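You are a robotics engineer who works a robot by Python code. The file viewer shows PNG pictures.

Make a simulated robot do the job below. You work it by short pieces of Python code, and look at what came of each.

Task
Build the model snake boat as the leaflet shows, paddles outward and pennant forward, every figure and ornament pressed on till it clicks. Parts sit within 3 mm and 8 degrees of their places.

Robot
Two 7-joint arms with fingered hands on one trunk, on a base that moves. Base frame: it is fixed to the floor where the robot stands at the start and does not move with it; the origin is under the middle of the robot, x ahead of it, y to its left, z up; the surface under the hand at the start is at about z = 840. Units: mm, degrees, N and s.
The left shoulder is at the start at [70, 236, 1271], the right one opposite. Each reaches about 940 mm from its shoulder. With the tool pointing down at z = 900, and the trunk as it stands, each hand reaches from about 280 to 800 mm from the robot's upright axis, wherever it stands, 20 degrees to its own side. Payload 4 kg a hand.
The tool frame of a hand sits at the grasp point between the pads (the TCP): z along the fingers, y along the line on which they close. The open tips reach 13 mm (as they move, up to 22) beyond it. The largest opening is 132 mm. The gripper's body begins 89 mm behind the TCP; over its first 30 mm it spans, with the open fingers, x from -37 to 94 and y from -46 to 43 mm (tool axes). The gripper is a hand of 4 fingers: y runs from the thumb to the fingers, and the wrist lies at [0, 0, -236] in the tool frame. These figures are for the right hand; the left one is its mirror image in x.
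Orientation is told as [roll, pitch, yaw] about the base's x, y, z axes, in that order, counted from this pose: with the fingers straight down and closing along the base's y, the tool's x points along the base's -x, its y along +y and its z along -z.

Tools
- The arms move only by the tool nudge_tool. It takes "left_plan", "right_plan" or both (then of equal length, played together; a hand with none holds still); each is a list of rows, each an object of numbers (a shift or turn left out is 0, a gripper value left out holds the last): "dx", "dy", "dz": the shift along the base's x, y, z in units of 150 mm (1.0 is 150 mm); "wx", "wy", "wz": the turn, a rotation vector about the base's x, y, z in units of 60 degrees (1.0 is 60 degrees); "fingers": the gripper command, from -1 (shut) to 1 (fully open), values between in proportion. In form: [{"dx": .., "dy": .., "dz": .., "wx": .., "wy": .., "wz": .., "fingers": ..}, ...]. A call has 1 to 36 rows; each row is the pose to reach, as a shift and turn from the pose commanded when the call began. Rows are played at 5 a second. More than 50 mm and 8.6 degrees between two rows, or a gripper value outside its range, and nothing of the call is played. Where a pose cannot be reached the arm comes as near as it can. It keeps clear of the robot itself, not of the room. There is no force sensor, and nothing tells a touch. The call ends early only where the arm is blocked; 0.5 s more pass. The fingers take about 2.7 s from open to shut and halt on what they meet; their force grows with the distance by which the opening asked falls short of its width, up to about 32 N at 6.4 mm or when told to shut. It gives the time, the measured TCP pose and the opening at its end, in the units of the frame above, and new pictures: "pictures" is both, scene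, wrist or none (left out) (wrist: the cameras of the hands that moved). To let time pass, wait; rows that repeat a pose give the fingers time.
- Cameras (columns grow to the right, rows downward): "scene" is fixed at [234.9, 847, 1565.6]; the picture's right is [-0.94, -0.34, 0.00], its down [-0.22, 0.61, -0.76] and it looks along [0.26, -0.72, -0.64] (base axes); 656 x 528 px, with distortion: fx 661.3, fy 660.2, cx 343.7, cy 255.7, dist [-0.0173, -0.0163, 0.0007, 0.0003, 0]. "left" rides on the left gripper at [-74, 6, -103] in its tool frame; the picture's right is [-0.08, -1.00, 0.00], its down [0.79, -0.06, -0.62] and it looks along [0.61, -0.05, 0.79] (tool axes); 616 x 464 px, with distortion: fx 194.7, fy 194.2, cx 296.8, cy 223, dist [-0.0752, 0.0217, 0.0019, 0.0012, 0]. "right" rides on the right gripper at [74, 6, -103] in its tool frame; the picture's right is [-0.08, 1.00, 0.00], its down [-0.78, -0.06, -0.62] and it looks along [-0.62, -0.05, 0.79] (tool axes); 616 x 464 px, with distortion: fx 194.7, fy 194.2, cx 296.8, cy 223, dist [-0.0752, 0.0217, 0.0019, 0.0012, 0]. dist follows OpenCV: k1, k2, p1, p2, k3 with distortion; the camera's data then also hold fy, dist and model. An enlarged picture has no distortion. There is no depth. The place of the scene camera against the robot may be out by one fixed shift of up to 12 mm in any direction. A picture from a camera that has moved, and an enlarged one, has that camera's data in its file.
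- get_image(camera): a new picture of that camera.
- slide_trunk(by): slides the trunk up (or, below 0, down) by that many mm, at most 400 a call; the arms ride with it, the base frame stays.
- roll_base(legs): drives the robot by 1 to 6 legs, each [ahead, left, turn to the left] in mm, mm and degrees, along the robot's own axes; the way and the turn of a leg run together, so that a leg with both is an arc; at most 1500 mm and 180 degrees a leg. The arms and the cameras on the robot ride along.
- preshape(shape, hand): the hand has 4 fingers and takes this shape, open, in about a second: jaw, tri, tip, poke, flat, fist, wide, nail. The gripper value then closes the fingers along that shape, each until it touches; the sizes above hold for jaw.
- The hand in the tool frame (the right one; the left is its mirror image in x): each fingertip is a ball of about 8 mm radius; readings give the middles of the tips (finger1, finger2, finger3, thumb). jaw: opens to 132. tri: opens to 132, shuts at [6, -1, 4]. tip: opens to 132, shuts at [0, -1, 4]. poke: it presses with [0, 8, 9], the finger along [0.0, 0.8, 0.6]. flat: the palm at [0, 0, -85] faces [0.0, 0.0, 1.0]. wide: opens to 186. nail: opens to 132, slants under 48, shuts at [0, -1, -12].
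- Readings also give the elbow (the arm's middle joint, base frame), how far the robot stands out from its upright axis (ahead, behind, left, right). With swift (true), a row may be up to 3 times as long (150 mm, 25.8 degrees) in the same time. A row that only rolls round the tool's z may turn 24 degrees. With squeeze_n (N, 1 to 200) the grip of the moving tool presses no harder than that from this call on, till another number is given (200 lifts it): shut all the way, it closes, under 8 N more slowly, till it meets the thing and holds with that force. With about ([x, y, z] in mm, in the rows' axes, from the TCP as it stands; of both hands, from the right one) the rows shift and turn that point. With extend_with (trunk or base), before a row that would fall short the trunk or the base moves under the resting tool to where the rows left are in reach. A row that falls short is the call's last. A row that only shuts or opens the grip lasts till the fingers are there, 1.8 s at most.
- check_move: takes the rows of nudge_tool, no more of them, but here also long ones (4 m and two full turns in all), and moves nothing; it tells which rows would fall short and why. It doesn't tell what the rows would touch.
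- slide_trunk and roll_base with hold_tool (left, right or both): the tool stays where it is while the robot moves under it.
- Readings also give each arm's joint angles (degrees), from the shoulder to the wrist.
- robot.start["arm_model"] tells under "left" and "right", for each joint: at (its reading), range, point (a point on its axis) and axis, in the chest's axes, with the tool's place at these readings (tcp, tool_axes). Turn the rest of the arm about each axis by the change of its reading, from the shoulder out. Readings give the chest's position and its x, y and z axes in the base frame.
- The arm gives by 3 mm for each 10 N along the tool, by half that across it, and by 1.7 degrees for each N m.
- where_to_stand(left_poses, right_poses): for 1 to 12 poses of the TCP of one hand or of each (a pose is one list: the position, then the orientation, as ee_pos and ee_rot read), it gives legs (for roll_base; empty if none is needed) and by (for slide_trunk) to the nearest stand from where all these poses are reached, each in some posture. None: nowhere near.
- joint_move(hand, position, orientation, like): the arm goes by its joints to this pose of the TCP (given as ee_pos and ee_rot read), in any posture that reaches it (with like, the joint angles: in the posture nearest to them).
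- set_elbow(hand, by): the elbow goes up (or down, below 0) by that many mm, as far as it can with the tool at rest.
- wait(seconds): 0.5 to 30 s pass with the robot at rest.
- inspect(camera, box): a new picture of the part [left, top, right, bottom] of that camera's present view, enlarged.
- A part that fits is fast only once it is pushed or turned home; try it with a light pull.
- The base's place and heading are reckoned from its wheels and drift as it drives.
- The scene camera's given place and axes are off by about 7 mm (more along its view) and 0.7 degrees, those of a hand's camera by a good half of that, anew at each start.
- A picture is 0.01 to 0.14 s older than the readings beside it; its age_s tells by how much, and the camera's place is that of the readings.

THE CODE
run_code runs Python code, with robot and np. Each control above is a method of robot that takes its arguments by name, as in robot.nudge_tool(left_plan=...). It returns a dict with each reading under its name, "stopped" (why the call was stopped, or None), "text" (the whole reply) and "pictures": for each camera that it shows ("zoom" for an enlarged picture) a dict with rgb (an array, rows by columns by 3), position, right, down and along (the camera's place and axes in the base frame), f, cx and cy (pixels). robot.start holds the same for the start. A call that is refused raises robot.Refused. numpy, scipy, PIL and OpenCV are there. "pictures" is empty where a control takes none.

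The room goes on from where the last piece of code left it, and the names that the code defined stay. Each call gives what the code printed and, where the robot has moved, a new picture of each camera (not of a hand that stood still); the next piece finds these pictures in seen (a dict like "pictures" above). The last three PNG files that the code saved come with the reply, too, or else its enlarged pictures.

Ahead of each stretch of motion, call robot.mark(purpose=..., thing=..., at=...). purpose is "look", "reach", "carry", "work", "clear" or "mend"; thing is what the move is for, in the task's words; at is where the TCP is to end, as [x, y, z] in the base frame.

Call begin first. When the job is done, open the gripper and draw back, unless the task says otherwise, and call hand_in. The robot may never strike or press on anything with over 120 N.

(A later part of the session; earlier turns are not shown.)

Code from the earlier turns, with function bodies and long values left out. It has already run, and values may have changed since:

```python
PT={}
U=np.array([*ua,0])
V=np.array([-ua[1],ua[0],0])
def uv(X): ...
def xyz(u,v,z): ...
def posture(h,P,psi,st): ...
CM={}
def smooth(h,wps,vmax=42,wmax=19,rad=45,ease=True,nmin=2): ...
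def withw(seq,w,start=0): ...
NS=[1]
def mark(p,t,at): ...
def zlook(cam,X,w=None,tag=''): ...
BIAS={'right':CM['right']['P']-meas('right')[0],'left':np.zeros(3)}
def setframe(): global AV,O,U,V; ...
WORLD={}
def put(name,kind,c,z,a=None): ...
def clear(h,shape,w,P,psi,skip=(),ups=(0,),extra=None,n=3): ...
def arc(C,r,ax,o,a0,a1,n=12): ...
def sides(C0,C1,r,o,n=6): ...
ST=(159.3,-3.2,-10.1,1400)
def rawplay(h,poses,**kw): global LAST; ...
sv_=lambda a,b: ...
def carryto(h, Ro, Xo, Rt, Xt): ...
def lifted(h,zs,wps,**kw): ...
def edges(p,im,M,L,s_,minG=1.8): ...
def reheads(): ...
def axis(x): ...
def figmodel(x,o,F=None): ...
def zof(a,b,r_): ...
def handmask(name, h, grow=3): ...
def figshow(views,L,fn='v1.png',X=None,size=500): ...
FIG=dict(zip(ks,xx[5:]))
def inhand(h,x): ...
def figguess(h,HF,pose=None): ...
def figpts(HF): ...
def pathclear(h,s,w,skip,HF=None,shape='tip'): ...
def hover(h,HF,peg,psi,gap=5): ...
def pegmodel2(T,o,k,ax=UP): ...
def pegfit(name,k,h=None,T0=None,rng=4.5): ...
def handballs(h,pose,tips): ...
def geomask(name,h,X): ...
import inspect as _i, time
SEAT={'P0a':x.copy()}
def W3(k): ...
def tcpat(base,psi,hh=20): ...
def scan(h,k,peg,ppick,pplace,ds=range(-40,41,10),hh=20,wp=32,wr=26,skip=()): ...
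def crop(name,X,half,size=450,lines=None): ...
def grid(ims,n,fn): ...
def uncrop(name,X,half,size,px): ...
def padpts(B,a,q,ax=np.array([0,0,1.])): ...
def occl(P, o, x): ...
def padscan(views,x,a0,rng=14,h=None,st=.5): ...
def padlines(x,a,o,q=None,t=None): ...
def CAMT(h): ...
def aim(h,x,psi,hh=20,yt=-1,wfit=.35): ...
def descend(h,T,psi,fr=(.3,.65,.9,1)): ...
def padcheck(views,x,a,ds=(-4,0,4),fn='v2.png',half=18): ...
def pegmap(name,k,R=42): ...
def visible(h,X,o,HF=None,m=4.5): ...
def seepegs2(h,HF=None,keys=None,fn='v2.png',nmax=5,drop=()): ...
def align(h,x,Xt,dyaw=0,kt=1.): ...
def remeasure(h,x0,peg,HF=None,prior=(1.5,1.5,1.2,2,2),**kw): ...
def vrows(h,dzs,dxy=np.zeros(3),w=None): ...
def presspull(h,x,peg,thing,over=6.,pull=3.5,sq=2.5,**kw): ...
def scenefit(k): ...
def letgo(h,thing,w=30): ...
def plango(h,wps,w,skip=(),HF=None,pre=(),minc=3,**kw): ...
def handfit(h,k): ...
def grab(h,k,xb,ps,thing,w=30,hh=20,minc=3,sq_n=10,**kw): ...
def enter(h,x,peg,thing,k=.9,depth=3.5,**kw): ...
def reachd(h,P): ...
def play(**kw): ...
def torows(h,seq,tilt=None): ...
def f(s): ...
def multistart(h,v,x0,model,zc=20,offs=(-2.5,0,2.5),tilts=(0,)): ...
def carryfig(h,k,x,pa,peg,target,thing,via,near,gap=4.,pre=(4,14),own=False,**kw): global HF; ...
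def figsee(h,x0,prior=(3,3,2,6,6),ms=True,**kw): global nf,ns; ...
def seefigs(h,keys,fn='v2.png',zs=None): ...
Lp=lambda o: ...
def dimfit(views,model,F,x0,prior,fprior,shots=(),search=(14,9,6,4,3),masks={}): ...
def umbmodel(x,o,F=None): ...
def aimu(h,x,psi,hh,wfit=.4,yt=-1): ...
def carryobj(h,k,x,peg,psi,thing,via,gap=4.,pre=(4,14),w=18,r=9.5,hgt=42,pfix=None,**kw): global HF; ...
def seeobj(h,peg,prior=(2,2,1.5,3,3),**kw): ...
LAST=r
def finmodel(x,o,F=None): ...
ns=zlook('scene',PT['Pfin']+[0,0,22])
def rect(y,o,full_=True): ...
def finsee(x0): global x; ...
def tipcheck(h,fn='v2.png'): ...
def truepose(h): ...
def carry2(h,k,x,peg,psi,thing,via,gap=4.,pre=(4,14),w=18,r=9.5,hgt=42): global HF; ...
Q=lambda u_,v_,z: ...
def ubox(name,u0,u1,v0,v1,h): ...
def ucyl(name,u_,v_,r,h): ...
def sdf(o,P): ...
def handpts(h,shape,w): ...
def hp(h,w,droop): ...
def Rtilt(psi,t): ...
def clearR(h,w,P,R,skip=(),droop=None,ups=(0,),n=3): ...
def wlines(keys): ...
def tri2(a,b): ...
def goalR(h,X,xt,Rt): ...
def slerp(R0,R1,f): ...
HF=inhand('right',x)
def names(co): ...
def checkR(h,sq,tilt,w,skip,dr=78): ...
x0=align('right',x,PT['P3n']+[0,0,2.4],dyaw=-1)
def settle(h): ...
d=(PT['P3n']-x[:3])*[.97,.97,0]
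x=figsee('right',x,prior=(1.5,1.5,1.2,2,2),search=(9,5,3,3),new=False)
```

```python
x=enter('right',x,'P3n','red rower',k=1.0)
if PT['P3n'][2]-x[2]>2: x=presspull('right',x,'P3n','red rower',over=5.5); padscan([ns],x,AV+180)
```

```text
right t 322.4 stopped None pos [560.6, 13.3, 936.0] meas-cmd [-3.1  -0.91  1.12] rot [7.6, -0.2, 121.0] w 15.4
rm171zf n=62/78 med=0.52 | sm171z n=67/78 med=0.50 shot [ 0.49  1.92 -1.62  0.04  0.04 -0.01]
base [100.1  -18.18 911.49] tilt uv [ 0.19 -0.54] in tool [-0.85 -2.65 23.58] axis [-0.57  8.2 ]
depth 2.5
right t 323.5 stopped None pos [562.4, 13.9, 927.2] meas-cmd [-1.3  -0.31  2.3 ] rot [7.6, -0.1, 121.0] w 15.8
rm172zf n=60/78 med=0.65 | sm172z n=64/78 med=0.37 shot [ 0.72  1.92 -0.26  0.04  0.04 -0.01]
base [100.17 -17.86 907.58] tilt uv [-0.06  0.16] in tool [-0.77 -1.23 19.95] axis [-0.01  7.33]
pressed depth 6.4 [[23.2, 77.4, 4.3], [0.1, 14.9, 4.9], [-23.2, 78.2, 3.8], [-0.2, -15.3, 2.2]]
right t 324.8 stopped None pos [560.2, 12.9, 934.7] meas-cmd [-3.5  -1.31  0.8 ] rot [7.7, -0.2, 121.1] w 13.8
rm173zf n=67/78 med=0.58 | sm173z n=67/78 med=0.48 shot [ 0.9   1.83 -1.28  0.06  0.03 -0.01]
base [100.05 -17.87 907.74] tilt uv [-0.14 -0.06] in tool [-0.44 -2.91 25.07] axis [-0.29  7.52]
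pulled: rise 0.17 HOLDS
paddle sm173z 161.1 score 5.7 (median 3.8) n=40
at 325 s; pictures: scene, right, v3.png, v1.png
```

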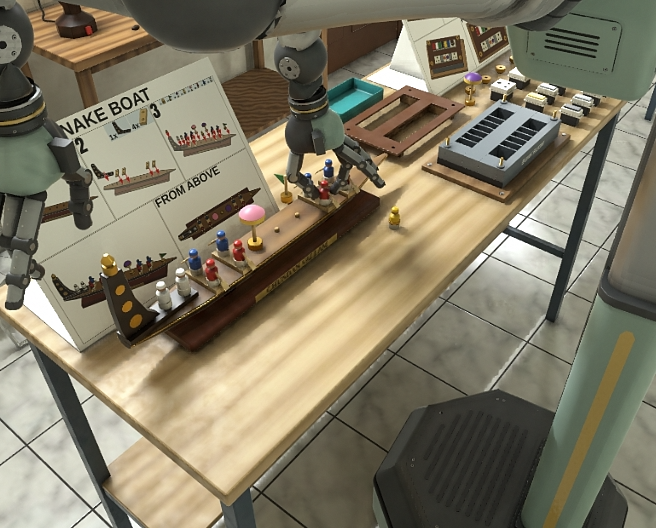

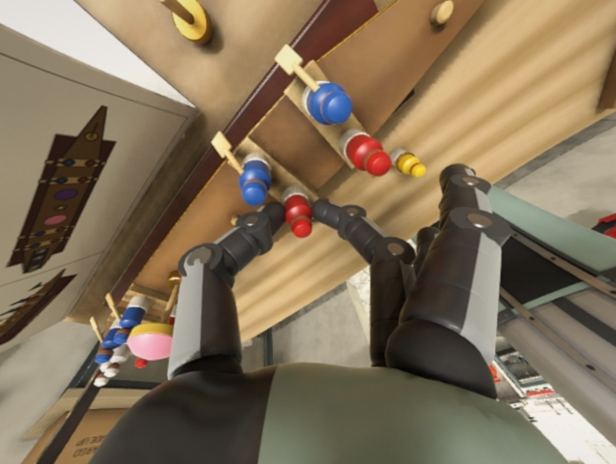

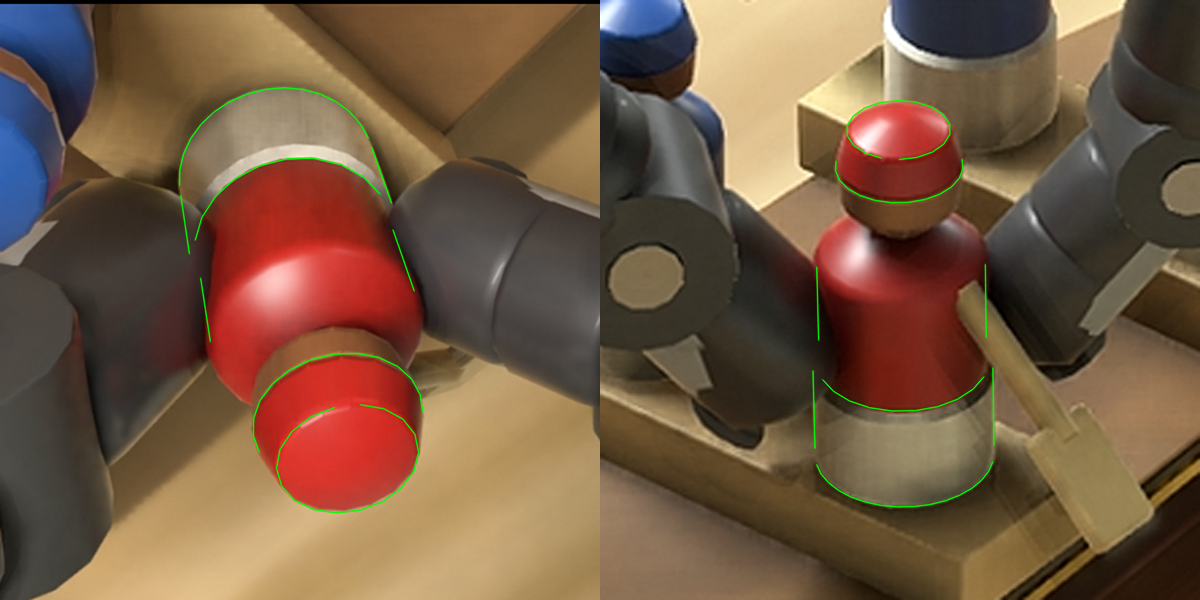

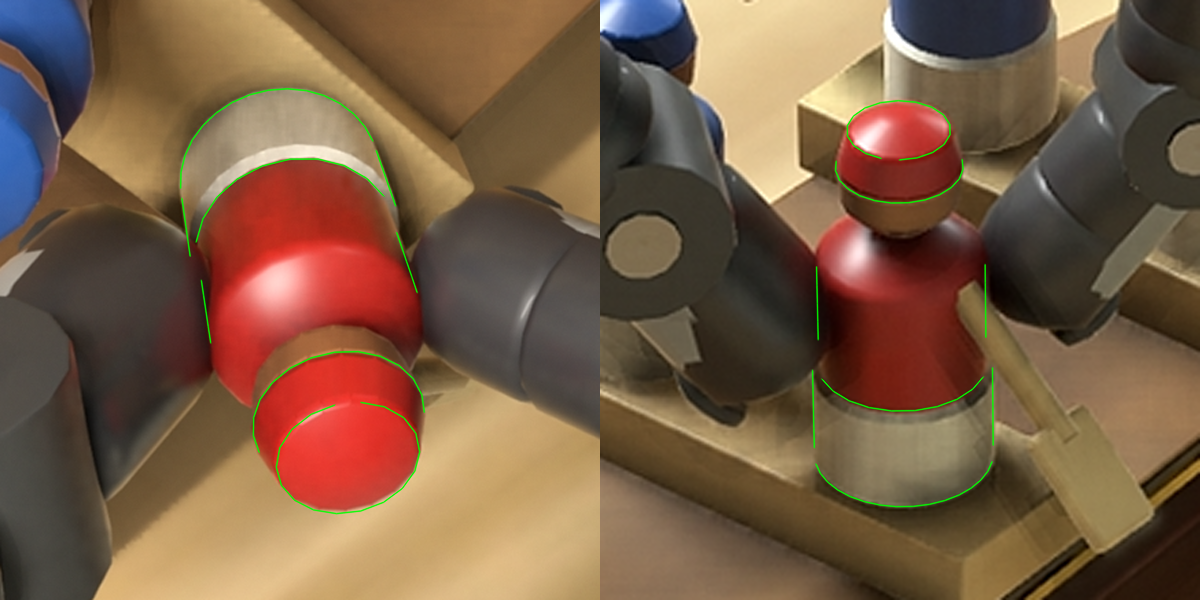

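```python
SEAT['P3n']=x.copy(); put('R4','fig',PT['P3n'],907.3,AV+180)
YEL=dict(rs=10.2,z1=12.,z2=15.5)
def yelmodel(x,o,F=None):
    F=F or YEL; B=x[:3]; ax=axis(x); P=lambda z:B+ax*z; G=FIG
    return [arc(P(0),G['rb'],ax,o,-80,80,16)]+sides(P(0),P(9),G['rb'],o,4)+[arc(P(F['z1']),F['rs'],ax,o,-75,75,12)]+sides(P(18),P(G['ht']-1),G['rt'],o,4)+[arc(P(G['hh']),G['rh'],ax,o,-100,100,14),arc(P(G['h2']),G['r2'],ax,o,0,340,18)]
vs=[zlook('scene',W3('Y')+[0,0,20],tag='Y'),'lm84zY']
xy,F_=dimfit(vs,yelmodel,YEL,np.r_[W3('Y')[:2],840.7,0,0],[2,2,.3,.02,.02],1.,search=(9,6,4,3)); print(uv(xy[:3]),F_); YEL=F_
grid([crop(v,xy[:3]+[0,0,20],28,550,lines=lambda o:yelmodel(xy,o)) for v in vs],2,'v1.png'); put('Y','fig',xy,840.7)
for p_ in range(80,135,10): print(p_,clear('right','tip',33,tcpat(W3('Y'),p_,21.5),p_,skip=('Y',),ups=(0,15,30),n=2),clear('right','tip',32,tcpat(PT['Pyel']-[0,0,10],p_,21.5),p_,skip=('Y','Pyel'),ups=(0,15,30,50),n=2))
print(posture('right',tcpat(PT['Pyel'],100),100,ST))
```

```text
med 0.7234605276867279 [75, 72]
[ 190.06 -102.31  840.87] {'rs': 9.0, 'z1': 10.32, 'z2': 15.5}
80 [(10.2, 'R3'), (12.2, 'C')] [(10.2, 'hull'), (10.6, 'hull2')]
90 [(1.6, 'R3'), (13.2, 'C')] [(10.2, 'hull'), (10.6, 'hull2')]
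100 [(2.7, 'R3'), (12.2, 'C')] [(10.2, 'hull'), (10.6, 'hull2')]
110 [(2.4, 'R3'), (15.3, 'C')] [(7.6, 'pink'), (10.2, 'hull')]
120 [(4.8, 'R3'), (21.0, 'C')] [(1.6, 'pink'), (6.2, 'R4')]
130 [(14.9, 'R3'), (27.2, 'plinth')] [(-5.4, 'pink'), (-3.0, 'R4')]
(array([  79.21,  -21.76, -109.5 ,   61.66,  -71.78,   -1.46,  -25.24]), np.float64(1.2365073248050855))
at 325 s; pictures: v1.png
```

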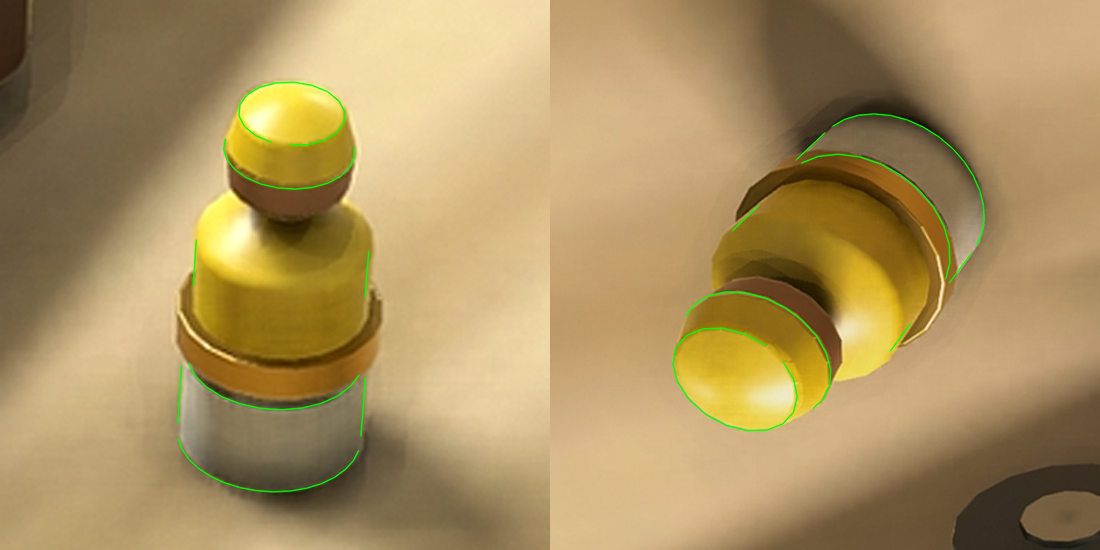

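```python
YEL=dict(rs=10.3,z1=13.2); xy,F_=dimfit(vs,yelmodel,YEL,xy,[2,2,.3,.02,.02],.3,search=(4,3,3)); print(F_); YEL=F_
grid([crop(v,xy[:3]+[0,0,20],28,450,lines=lambda o:yelmodel(xy,o)) for v in vs],2,'v1.png')
def checkto(h,wps,tilt=[0,0,0]):
    sq=smooth(h,wps,wmax=8.2,vmax=45); return robot.check_move(**{h+'_plan':torows(h,sq[:36],tilt)[0]})['text']
for p_ in(75,100):
    Hh_=tcpat(PT['Pyel']-[0,0,13],p_,21.5); print(checkto('right',[(CM['right']['P']+[0,0,50],121),(Hh_+[0,0,70],p_),(Hh_,p_)]))
for p_ in (50,60,70,75,80): print(p_,clear('right','tip',33,tcpat(W3('Y'),p_,21.5),p_,skip=('Y',),ups=(0,15,30),n=2))
for st in(ST,(159.3,-3.2,-10.1,1440)): print(posture('right',tcpat(PT['Pyel'],90),90,st),posture('right',tcpat(PT['Ppur'],90,60),90,st))
```

```text
med 0.6212285123097414 [75, 74]
{'rs': 10.33, 'z1': 12.58}
every row is in reach
right fingertips at the last pose, as now bent (base frame): [[514.0, 105.0, 922.0], [593.0, 108.0, 914.0], [525.0, 150.0, 922.0], [625.0, 99.0, 915.0]]
every row is in reach
right fingertips at the last pose, as now bent (base frame): [[523.0, 65.0, 922.0], [592.0, 101.0, 914.0], [514.0, 111.0, 922.0], [625.0, 107.0, 915.0]]
50 [(17.8, 'plinth'), (20.4, 'hull2')]
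60 [(17.8, 'plinth'), (19.5, 'hull2')]
70 [(16.6, 'C'), (18.7, 'plinth')]
75 [(13.3, 'C'), (15.3, 'R3')]
80 [(10.2, 'R3'), (12.2, 'C')]
(array([  79.19,  -21.79, -109.49,   61.61,  -71.8 ,   -1.47,  -15.25]), np.float64(1.2084501670817076)) (array([  90.3 ,  -13.36, -113.09,   81.94,  -67.12,    3.63,   -4.17]), np.float64(9.635677891455995))
(array([  71.45,  -22.47, -107.41,   54.05,  -71.94,   -7.86,  -22.25]), np.float64(0.5318182455012455)) (array([  83.55,  -13.65, -113.24,   76.98,  -67.52,   -1.17,   -8.47]), np.float64(9.351487197535398))
at 325 s; pictures: scene, v1.png
```

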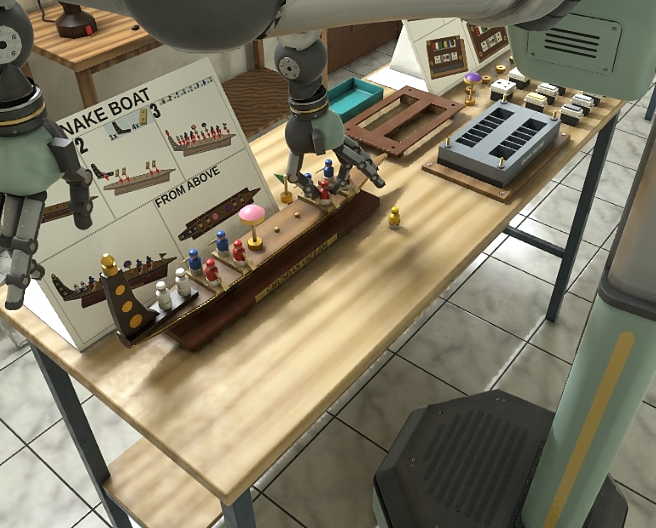

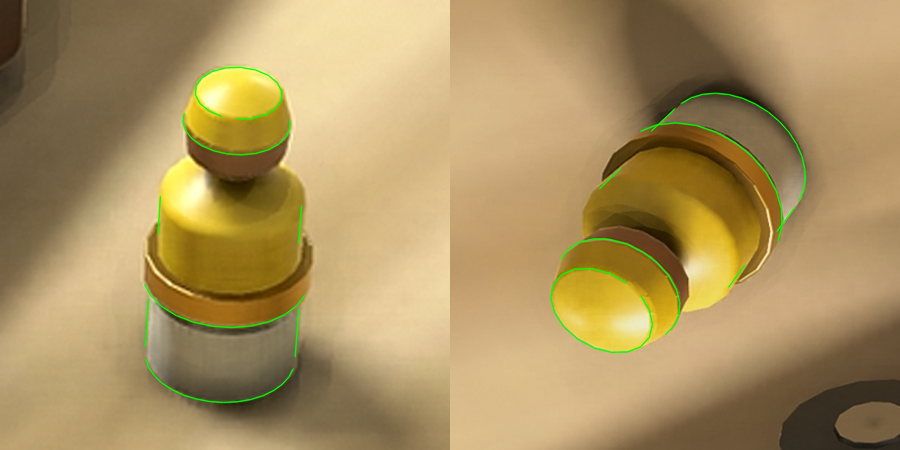

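```python
ps=70; G=tcpat(W3('Y'),ps,21.6)+BIAS['right']; P0=CM['right']['P'].copy(); a0=CM['right']['psi']
print(clearR('right',28,truepose('right')[0],CM['right']['R'],('P3n',),ups=(0,10,20,30)))
sq=plango('right',[(P0+[0,0,50],a0),(G+[0,0,108]-V*12,ps+6),(G+[0,0,35],ps)],28,skip=('P3n',),rad=25,wmax=8.1)
assert checkR('right',sq,[0,0,0],29,('P3n',),dr=None)
letgo('right','red rower',28)
mark('reach','yellow figure',G); play(right=withw(sq,33,4),tilt=[0,0,0]); time.sleep(.6)
print(LAST['right_fingertips']); YK=dict(model=yelmodel)
xb=figsee('right',xy,prior=(1.5,1.5,.4,.1,.1),**YK)
```

```text
[(5.0, 'R4'), (6.6, 'Bl4'), (11.2, 'D')]
10 rows
clearance [(6.9, 'R4'), (17.2, 'R4'), (16.9, 'R4'), (26.3, 'R4'), (28.2, 'R3'), (39.2, 'R3'), (53.9, 'R3'), (42.2, 'R3'), (20.8, 'Y'), (10.5, 'Y')]
10 [(7.5, 'R4'), (14.8, 'R4'), (15.4, 'R4'), (26.6, 'R4'), (29.0, 'R3'), (40.6, 'R3'), (54.2, 'R3'), (42.5, 'R3'), (20.3, 'Y'), (12.1, 'Y')]
every row is in reach
right fingertips at the last pose, as now bent (base frame): [[359.0, -34.0, 905.0], [437.0, -38.0, 897.0], [374.0, 10.0, 905.0], [468.0, -49.0, 898.0]]
right t 326.5 stopped None pos [561.0, 13.6, 936.0] meas-cmd [-2.7  -0.61  1.1 ] rot [7.7, -0.1, 121.1] w 27.2
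right t 329.0 rows 10 stopped None pos [450.6 -43.8 902.3] meas-cmd [-3.22 -0.86  1.1 ] rot [0.0, -0.1, 70.1] w 32.9 q [82, 2, -118, 114, -66, -19, 30]
[[22.8, 101.9, -11.9], [-0.2, 24.0, 4.9], [-23.0, 101.7, -12.1], [0.1, -26.1, 2.7]]
rm175zf n=76/76 med=0.50 | sm175z n=76/76 med=0.35 shot [ 1.17  1.69 -1.32  0.01 -0.   -0.  ]
base [ 190.19 -102.46  840.88] tilt uv [0.14 0.21] in tool [ 0.12  0.05 60.41] axis [-0.03 -0.19]
at 329 s; pictures: scene, right, v1.png
```

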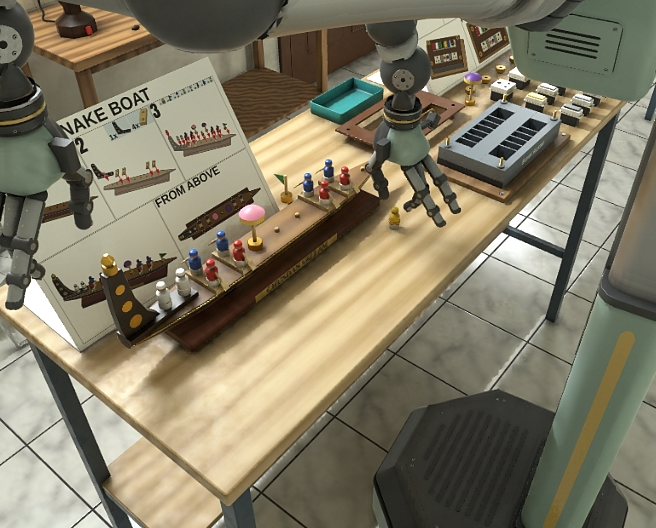

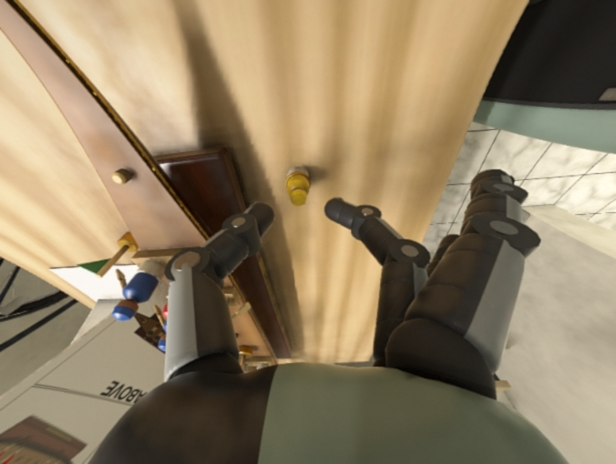

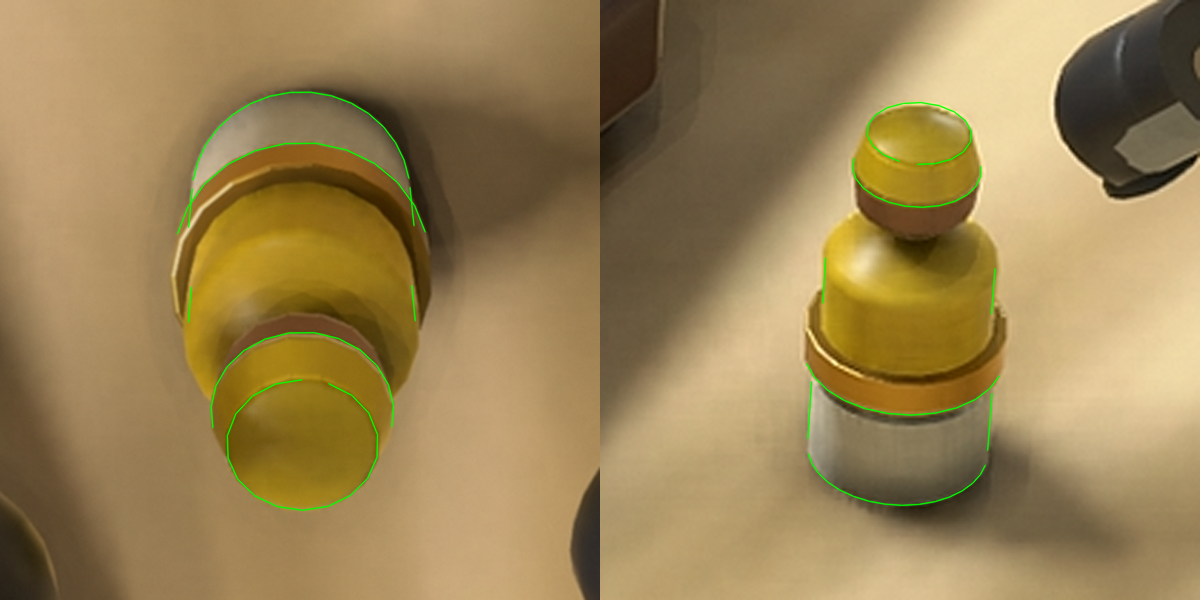

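```python
import inspect as _i
print(xb,ps,YK)
print({k:(np.round(uv(v),1),round(float(v[2]),1)) for k,v in PT.items()})
```

```text
[452.57 -43.05 840.88   0.15  -0.2 ] 70 {'model': <function yelmodel at 0x7f44e2559ee0>}
{'A1': (array([-112.1, -174.2,  850.7]), 850.7), 'A2': (array([-126.3, -207.1,  850.9]), 850.9), 'B1': (array([-37.4, -88.4, 850.6]), 850.6), 'B2': (array([ -1.6, -92.2, 850.3]), 850.3), 'C1': (array([ 191.1, -155.1,  850.1]), 850.1), 'C2': (array([ 187.1, -190.8,  850.3]), 850.3), 'D1': (array([258.3, -97.9, 850. ]), 850.0), 'D2': (array([ 263.2, -133.4,  849.8]), 849.8), 'Ppen': (array([230.1,  -0.2, 904.8]), 904.8), 'P4f': (array([155.4,  18.1, 913.8]), 913.8), 'P4n': (array([155.2, -17.9, 914.1]), 914.1), 'P3f': (array([100.2,  18.1, 913.8]), 913.8), 'P3n': (array([100.1, -17.9, 914. ]), 914.0), 'Ppur': (array([ 50.1,   0. , 905.2]), 905.2), 'Pyel': (array([ -0. ,  -0. , 905.3]), 905.3), 'Ppink': (array([-50.1,  -0.1, 905.5]), 905.5), 'P1n': (array([-155.2,  -18.1,  914.8]), 914.8), 'bow': (array([304.3,  -1.2, 898. ]), 898.0), 'S1': (array([288.3, 202. , 848. ]), 848.0), 'S2': (array([253.2, 199.8, 848.4]), 848.4), 'F1': (array([376.2, 146.4, 865.1]), 865.1), 'F2': (array([376.2,  31.3, 865.1]), 865.1), 'P2f': (array([-100. ,   18.2,  914.3]), 914.3), 'P2n': (array([-100.1,  -18. ,  914.5]), 914.5), 'P0a': (array([-230. ,   -0. ,  914.8]), 914.8), 'P0b': (array([-195.1,   -0.1,  914.8]), 914.8), 'P1f': (array([-155. ,   18.1,  914.4]), 914.4), 'Ptop': (array([188.2, 196.2, 966. ]), 966.0), 'FP1f': (array([-155. ,   18.1,  935.4]), 935.4), 'FP1n': (array([-155.2,  -18.1,  935.8]), 935.8), 'FP2f': (array([-100. ,   18.2,  935.3]), 935.3), 'Pfin': (array([-294.7,   -0.3, 1024.7]), 1024.7), 'FP3f': (array([100.2,  18.1, 934.8]), 934.8), 'FP4f': (array([155.4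,  18.1, 934.8]), 934.8), 'FP4n': (array([155.2, -17.9, 935.1]), 935.1)}
at 329 s; pictures: none, as the robot has not moved
```

```python
x=grab('right','Y',xb,70,'yellow figure',w=33,hh=21.6,**YK)
print(x, inhand('right',x))
for k in WORLD: 
    o=WORLD[k]
    if o['kind'] not in('box','leaf','leaf2'): print(k,o['kind'],np.round(uv(np.r_[o['c'],0])[:2],0),round(float(o['z']),1),o['a'])
```

```text
in tool [ 0.12  0.05 60.41] -> [-0.07  0.03 60.83]
clearance [(22.3, 'R3'), (20.5, 'R3'), (17.1, 'C'), (16.7, 'C')]
right t 332.5 rows 1 stopped None pos [451.  -43.5 865.8] meas-cmd [-1.91 -1.16 -0.47] rot [0.0, 0.0, 70.1] w 13.5 q [79, 1, -122, 109, -63, -21, 26]
[[22.4, 94.0, -4.9], [0.3, 13.3, 5.1], [-23.0, 94.6, -5.8], [0.0, -17.0, 3.6]]
rm177zf n=64/76 med=0.47 | sm177z n=61/76 med=0.43 shot [-1.21  0.88  0.14  0.04  0.03  0.01]
base [ 190.55 -102.48  840.88] tilt uv [-0.25 -2.17] in tool [ 0.78 -0.99 25.12] axis [-0.25  2.17]
[452.44 -43.38 840.88  -1.98   0.94] {'p': array([ 0.78, -0.99, 25.12]), 'ax': array([-0.  ,  0.04, -1.  ])}
W2 fig [-230.   -0.] 907.5 None
Y fig [ 190. -102.] 840.7 None
A bench [-155.   -0.] 898.3 -18.854755175207412
B bench [-100.    0.] 898.3 -18.854755175207412
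C bench [155.   0.] 898.3 -18.854755175207412
D bench [100.   0.] 898.3 -18.854755175207412
purple umb [681.  26.] 840.0 None
pen pen [132. 101.] 841.3 0.0
stern stern [-230.    0.] 898.3 -108.85475517520742
Ppen cyl [230.  -0.] 898.3 None
P4f cyl [155.  18.] 898.3 None
P4n cyl [155. -18.] 898.3 None
P3f cyl [100.  18.] 898.3 None
P3n cyl [100. -18.] 898.3 None
Ppur cyl [50.  0.] 898.3 None
Pyel cyl [-0. -0.] 898.3 None
Ppink cyl [-50.  -0.] 898.3 None
P2f cyl [-100.   18.] 898.3 None
P2n cyl [-100.  -18.] 898.3 None
P1f cyl [-155.   18.] 898.3 None
P1n cyl [-155.  -18.] 898.3 None
P0b cyl [-195.   -0.] 898.3 None
P0a cyl [-230.   -0.] 898.3 None
Bl2 fig [-155.   18.] 907.2 -18.854755175207412
R2 fig [-155.  -18.] 907.5 161.1452448247926
Bl3 fig [-100.   18.] 907.3 -18.854755175207412
Bl1 fig [155.  18.] 907.0 -18.854755175207412
R1 fig [-100.  -18.] 907.4 161.1452448247926
W1 fig [-195.   -0.] 907.8 None
pink umb [-50.  -0.] 898.5 None
Fin fin [-295.   -0.] 1017.5 None
R3 fig [155. -18.] 907.1 161.1452448247926
Bl4 fig [100.  18.] 906.9 -18.854755175207412
pinB cyl [841. -19.] 840.0 None
knob cyl [1001.  -21.] 840.0 None
nut0 cyl [726.  52.] 840.0 None
nut1 cyl [801.  52.] 840.0 None
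nut2 cyl [876.  52.] 840.0 None
nut3 cyl [952.  50.] 840.0 None
R4 fig [100. -18.] 907.3 161.1452448247926
at 333 s; pictures: scene, right, v1.png
```

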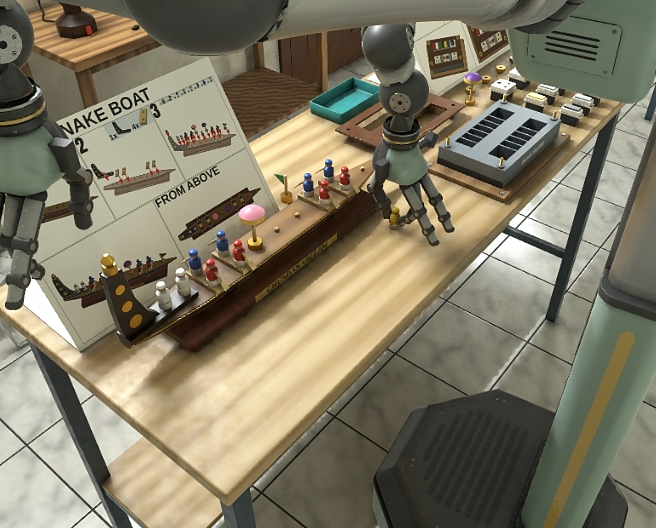

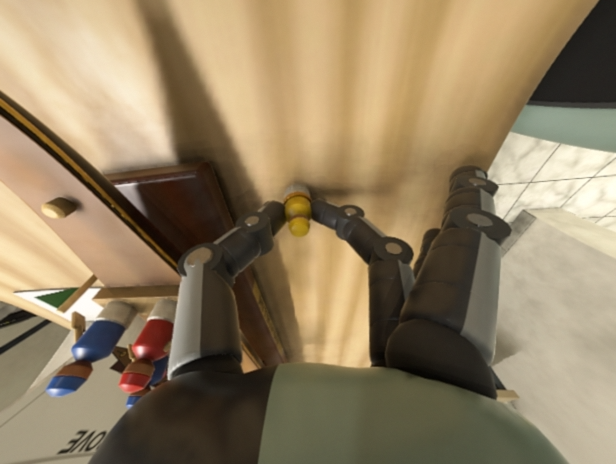

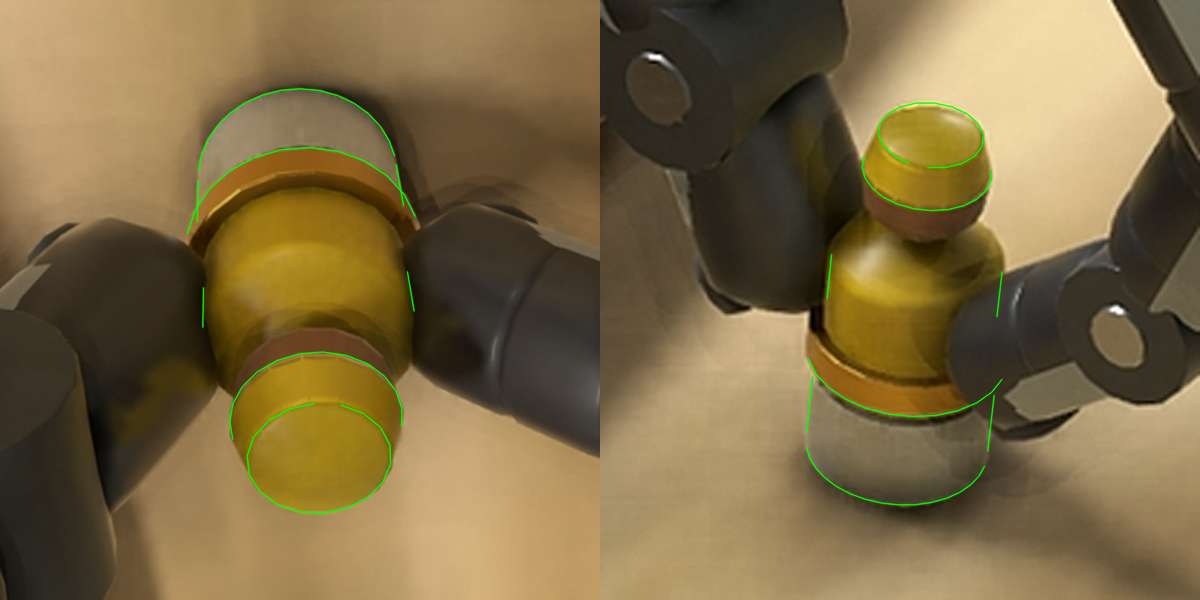

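```python
HF=inhand('right',x); HF['r']=9.5; HF['h']=42
Ysave=WORLD['Y']
for psi in (75,80,85,90,95,100):
    H=hover('right',HF,'Pyel',psi,4)+BIAS['right']
    print(psi,clear('right','tip',18,H,psi,skip=('Y','Pyel'),ups=(-17,0,15),n=3),clear('right','tip',30,H-[0,0,11],psi,skip=('Y','Pyel'),ups=(0,15,30,50),n=2), round(reachd('right',H)))
def viaY(P0,a0,H,ps_):
    u0=uv(P0)
    return [(xyz(u0[0]-15,u0[1]+2,925),a0+1),(xyz(60,-72,968),a0+(ps_-a0)*.6),(xyz(3,-16,965),ps_),(H+[0,0,14],ps_)]
psi=86
H=hover('right',HF,'Pyel',psi,4)+BIAS['right']
sq=plango('right',viaY(CM['right']['P'].copy(),70,H,psi)+[(H,psi)],18,skip=('Y','Pyel'),HF=HF,pre=(4,14),wmax=8.2,minc=-99)
print([round(reachd('right',q[0])) for q in sq])
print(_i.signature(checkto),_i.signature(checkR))
```

```text
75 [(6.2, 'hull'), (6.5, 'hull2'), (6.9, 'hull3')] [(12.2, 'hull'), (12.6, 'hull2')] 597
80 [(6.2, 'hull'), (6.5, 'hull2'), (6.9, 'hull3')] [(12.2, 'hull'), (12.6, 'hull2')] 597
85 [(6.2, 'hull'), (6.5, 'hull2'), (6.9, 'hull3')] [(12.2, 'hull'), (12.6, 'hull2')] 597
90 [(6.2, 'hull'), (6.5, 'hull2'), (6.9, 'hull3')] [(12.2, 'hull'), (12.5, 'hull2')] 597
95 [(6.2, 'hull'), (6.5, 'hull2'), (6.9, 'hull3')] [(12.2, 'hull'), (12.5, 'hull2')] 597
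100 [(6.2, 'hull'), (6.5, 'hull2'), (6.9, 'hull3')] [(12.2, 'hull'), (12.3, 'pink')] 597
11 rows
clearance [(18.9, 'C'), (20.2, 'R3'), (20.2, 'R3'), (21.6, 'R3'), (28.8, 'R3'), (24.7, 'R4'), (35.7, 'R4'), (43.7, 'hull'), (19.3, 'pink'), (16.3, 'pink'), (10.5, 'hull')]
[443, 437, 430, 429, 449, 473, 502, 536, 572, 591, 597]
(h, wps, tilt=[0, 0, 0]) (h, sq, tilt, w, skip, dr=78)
at 333 s; pictures: none, as the robot has not moved
```

```python
print(checkto('right',sq))
```

```text
every row is in reach
right fingertips at the last pose, as now bent (base frame): [[514.0, 88.0, 940.0], [596.0, 105.0, 930.0], [517.0, 134.0, 940.0], [626.0, 103.0, 932.0]]
at 333 s; pictures: scene
```

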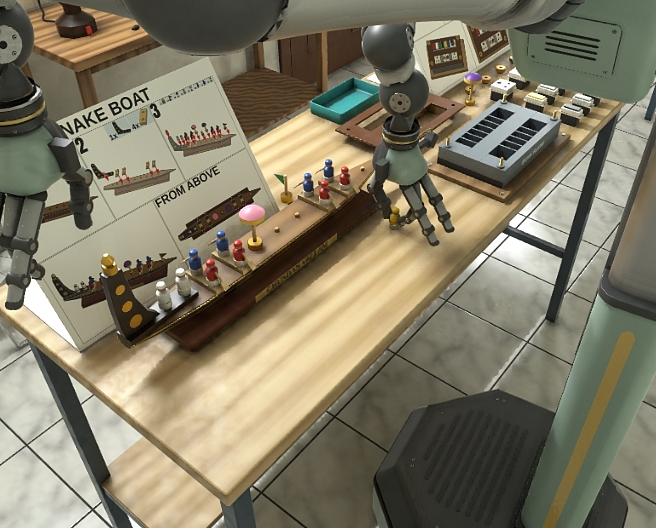

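```python
carry2('right','Y',x,'Pyel',86,'yellow figure',viaY,gap=4.5)
time.sleep(.8)
seepegs2('right',HF,drop=('Pyel',))
x=seeobj('right','Pyel',**YK)
```

```text
11 rows
clearance [(18.9, 'C'), (20.2, 'R3'), (20.2, 'R3'), (21.6, 'R3'), (28.9, 'R3'), (24.7, 'R4'), (35.8, 'R4'), (43.6, 'hull'), (19.3, 'pink'), (16.5, 'pink'), (11.0, 'hull')]
right t 335.2 rows 11 stopped None pos [610.  104.5 934.3] meas-cmd [-3.    0.29 -0.25] rot [2.0, -0.3, 86.2] w 13.4 q [85, -23, -114, 63, -68, 7, -8]
joint shift [1.7 1.3 0.3]
localize rm178 [ 1.76  1.34  0.12  0.03 -0.04 -0.01] res {'Ppur': [-0.1, 0.1]}
rm178zf n=63/76 med=0.42 | sm178z n=64/76 med=0.31 | pegs [ 0.3 -0.2] shot [ 1.85  1.46 -0.66  0.05  0.01 -0.06]
base [ -0.65   0.64 909.27] tilt uv [ 0.05 -0.24] in tool [ 0.84 -1.03 25.08] axis [-0.29  2.2 ]
off peg uv [-0.64  0.65  3.95]
at 335 s; pictures: scene, right, v2.png, v1.png
```

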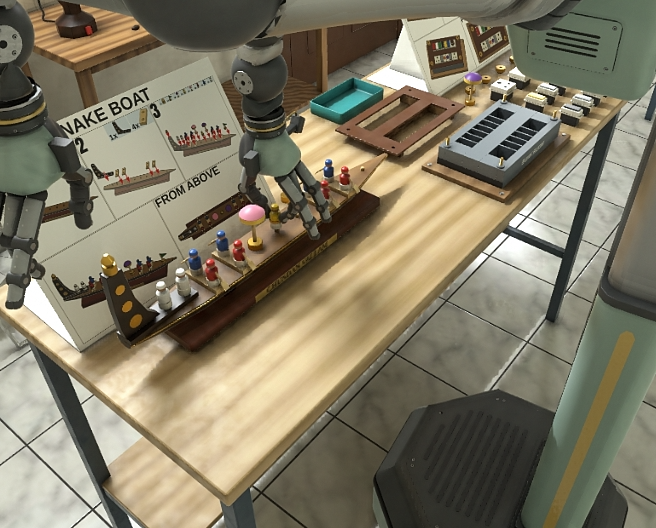

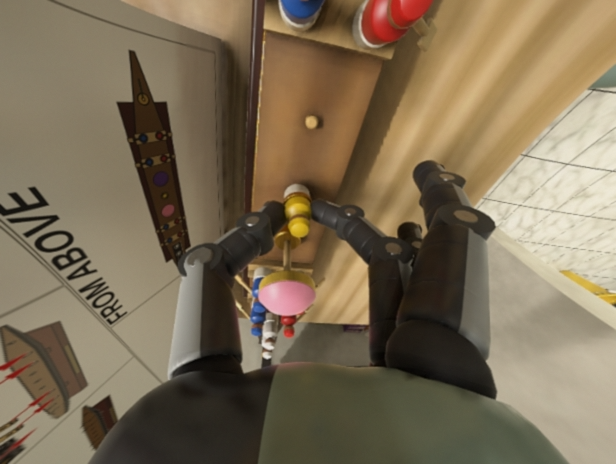

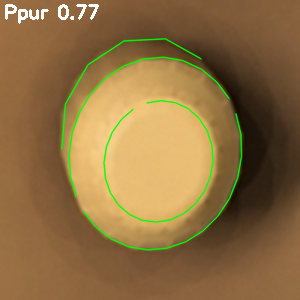

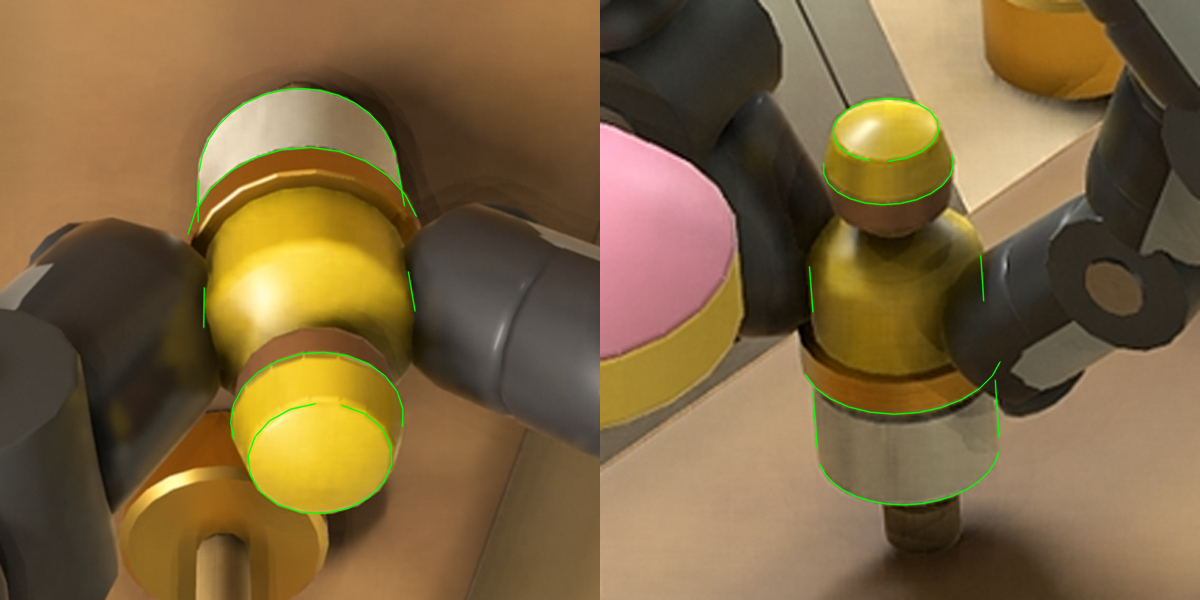

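```python
x=enter('right',x,'Pyel','yellow figure',k=.95,**YK)
```

```text
right t 336.3 stopped None pos [610.0, 104.5, 926.9] meas-cmd [-2.22  0.67 -0.2 ] rot [2.0, -0.3, 86.1] w 13.4
rm179zf n=64/76 med=0.44 | sm179z n=64/76 med=0.30 shot [ 1.27  0.86  0.12  0.03 -0.01 -0.01]
base [ -0.11  -0.15 902.06] tilt uv [ 0.21 -0.33] in tool [ 1.08 -1.03 24.61] axis [-0.2   2.35]
depth 3.3
at 336 s; pictures: scene, right, v1.png
```

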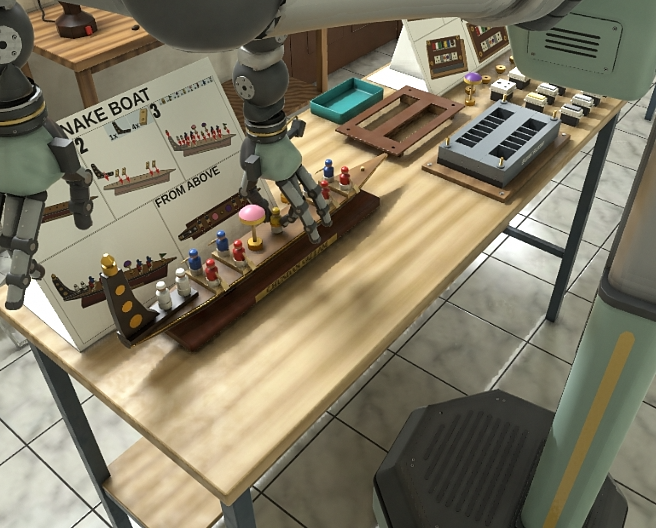

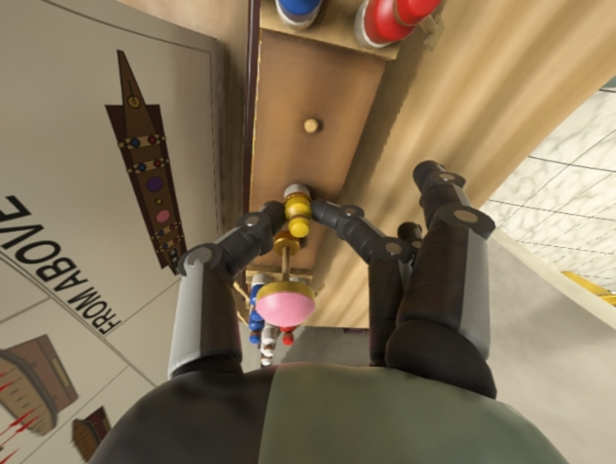

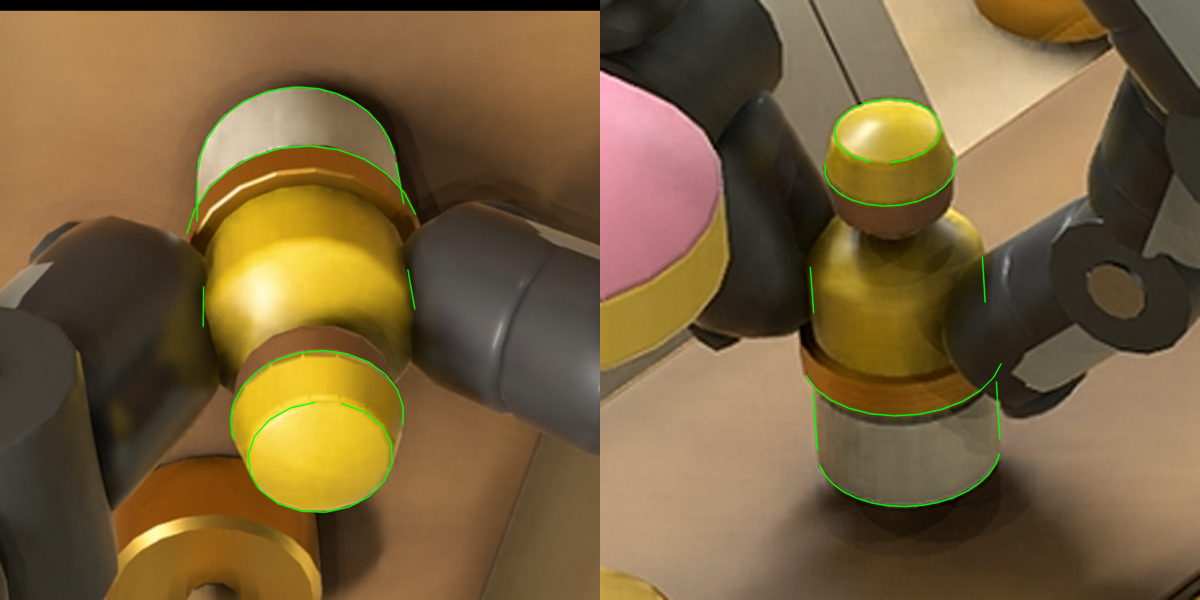

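```python
x=presspull('right',x,'Pyel','yellow figure',over=5.5,pull=3.5,sq=2.5,**YK)
```

```text
right t 337.4 stopped None pos [610.4, 104.8, 924.0] meas-cmd [-1.82  0.97  6.14] rot [1.9, -0.3, 86.0] w 14.7
rm180zf n=63/76 med=0.47 | sm180z n=63/76 med=0.34 shot [ 1.21  1.17 -1.27  0.02  0.01 -0.01]
base [ -0.15  -0.15 898.94] tilt uv [-0.03  0.15] in tool [ 1.23 -0.62 23.51] axis [-0.35  1.69]
pressed depth 6.4 [[23.5, 76.9, 3.7], [0.3, 13.3, 5.1], [-23.2, 77.8, 4.9], [0.0, -17.0, 3.6]]
right t 338.7 stopped None pos [610.3, 105.1, 926.4] meas-cmd [-1.92  1.27 -0.46] rot [2.0, -0.2, 86.0] w 12.9
rm181zf n=68/76 med=0.51 | sm181z n=67/76 med=0.22 shot [ 1.78  2.33 -1.24  0.03  0.   -0.01]
base [ -0.19  -0.15 898.96] tilt uv [-0.13  0.13] in tool [ 1.4  -0.75 26.9 ] axis [-0.37  1.84]
pulled: rise 0.03 HOLDS
at 339 s; pictures: scene, v3.png, v1.png
```

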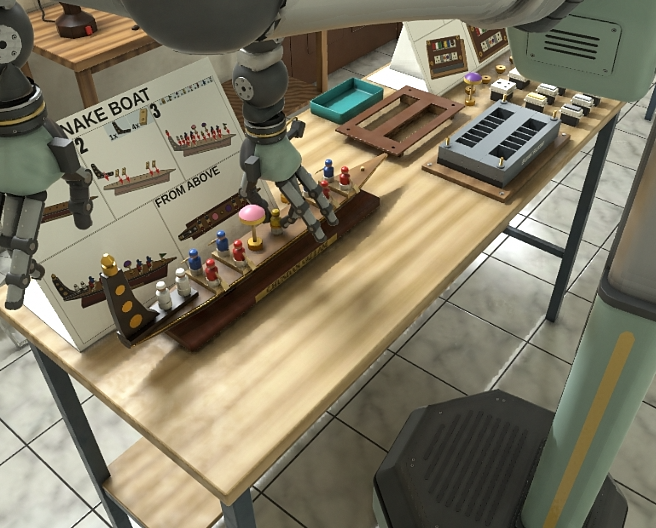

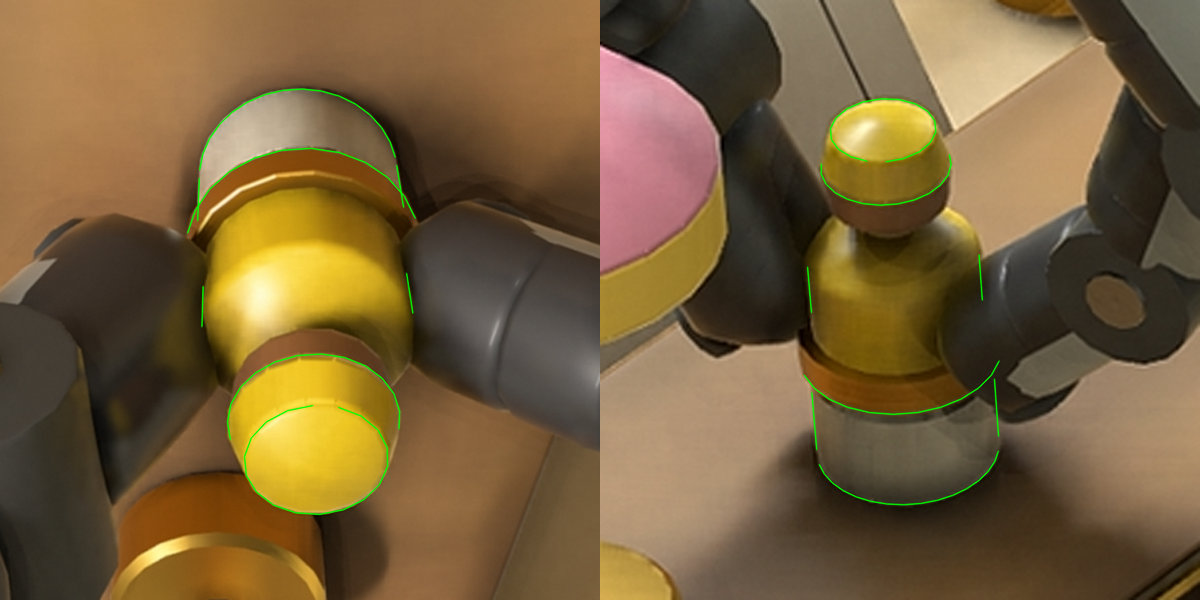

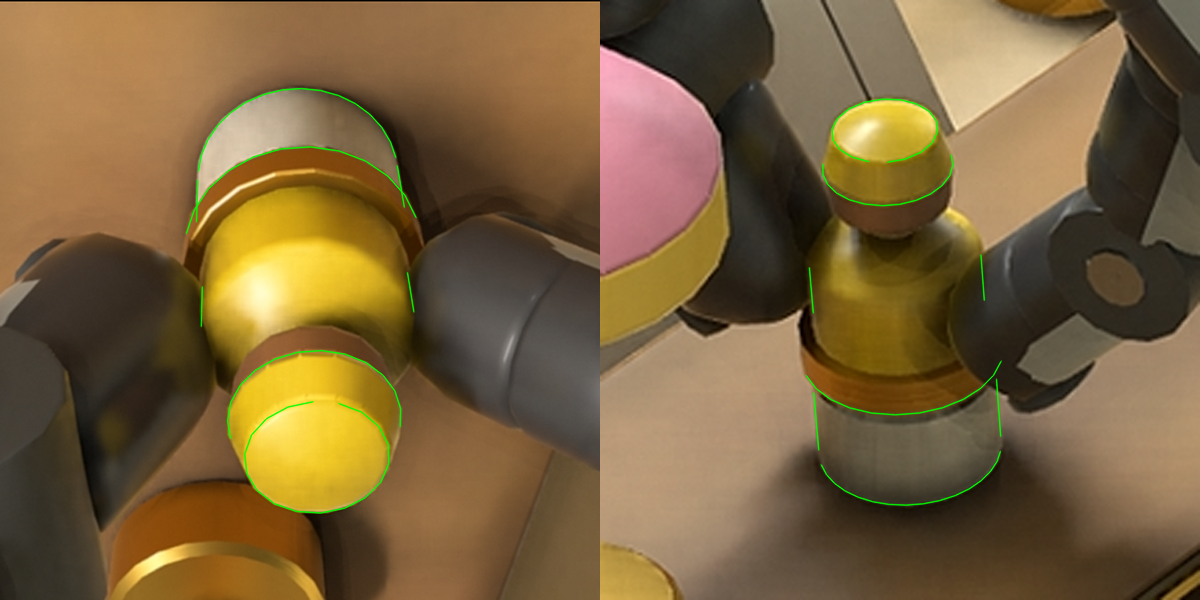

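```python
SEAT['Pyel']=x; put('Y','fig',PT['Pyel'],898.6)
Bp=W3('purple'); print(Bp)
for ps in range(-60,121,15):
    T=tcpat(Bp,ps,62.5)
    a=clear('right','tip',58,T,ps,skip=('purple',),ups=(0,15,30),n=2)
    T2=tcpat(PT['Ppur']-[0,0,7+3],ps,62.5)
    b=clear('right','tip',54,T2,ps,skip=('purple','Ppur'),ups=(0,15,30),n=2)
    print(ps,a,round(reachd('right',T)),'|',b,round(reachd('right',T2)))
print(CM['right'],LAST['right_joints'] if 'right_joints' in LAST else [k for k in LAST])
```

```text
[ 416.03 -548.79  840.  ]
-60 [(23.8, 'modA'), (24.2, 'leaf2')] 459 | [(9.3, 'R4'), (13.1, 'pink')] 547
-45 [(22.5, 'modA'), (27.1, 'frame')] 459 | [(-6.1, 'pink'), (5.1, 'R4')] 547
-30 [(24.3, 'modA'), (27.1, 'frame')] 459 | [(-10.5, 'pink'), (5.0, 'R4')] 547
-15 [(27.1, 'frame'), (30.1, 'modA')] 459 | [(-7.6, 'pink'), (7.3, 'Bl4')] 547
0 [(22.9, 'swbox'), (27.1, 'frame')] 459 | [(-10.5, 'pink'), (4.0, 'Bl4')] 547
15 [(5.9, 'swbox'), (30.5, 'frame')] 458 | [(2.7, 'pink'), (6.7, 'Bl4')] 547
30 [(4.9, 'swbox'), (40.6, 'nut0')] 458 | [(13.8, 'Bl4'), (22.3, 'pink')] 546
45 [(4.7, 'swbox'), (42.2, 'swplate')] 458 | [(22.6, 'Bl4'), (35.7, 'Y')] 546
60 [(7.3, 'swbox'), (42.1, 'swplate')] 458 | [(31.8, 'Bl4'), (43.7, 'Y')] 546
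75 [(27.5, 'modA'), (29.1, 'swbox')] 459 | [(37.2, 'R4'), (40.1, 'Bl4')] 546
90 [(19.8, 'modA'), (28.0, 'flA')] 459 | [(28.5, 'R4'), (38.0, 'Y')] 545
105 [(19.8, 'modA'), (28.0, 'flA')] 459 | [(19.2, 'R4'), (29.7, 'Y')] 545
120 [(19.8, 'modA'), (28.0, 'flA')] 459 | [(10.6, 'R4'), (21.5, 'R3')] 545
{'P': array([612.22, 103.83, 926.86]), 'R': array([[-0.07, -1.  , -0.04],
       [-1.  ,  0.07,  0.01],
       [-0.  ,  0.04, -1.  ]]), 'psi': np.float64(86.00476602320288)} ['stopped', 'text', 'time_s', 'left_ee_pos', 'left_ee_rot', 'left_width', 'left_shape', 'left_fingertips', 'left_joint angles', 'left_elbow', 'right_ee_pos', 'right_ee_rot', 'right_width', 'right_shape', 'right_fingertips', 'right_joint angles', 'right_elbow', "right joints allow a turn about the tool's z of", 'trunk travel left (down, up)', 'robot x, y, heading', 'stands out', 'chest position', 'chest axes', 'pictures']
at 339 s; pictures: none, as the robot has not moved
```

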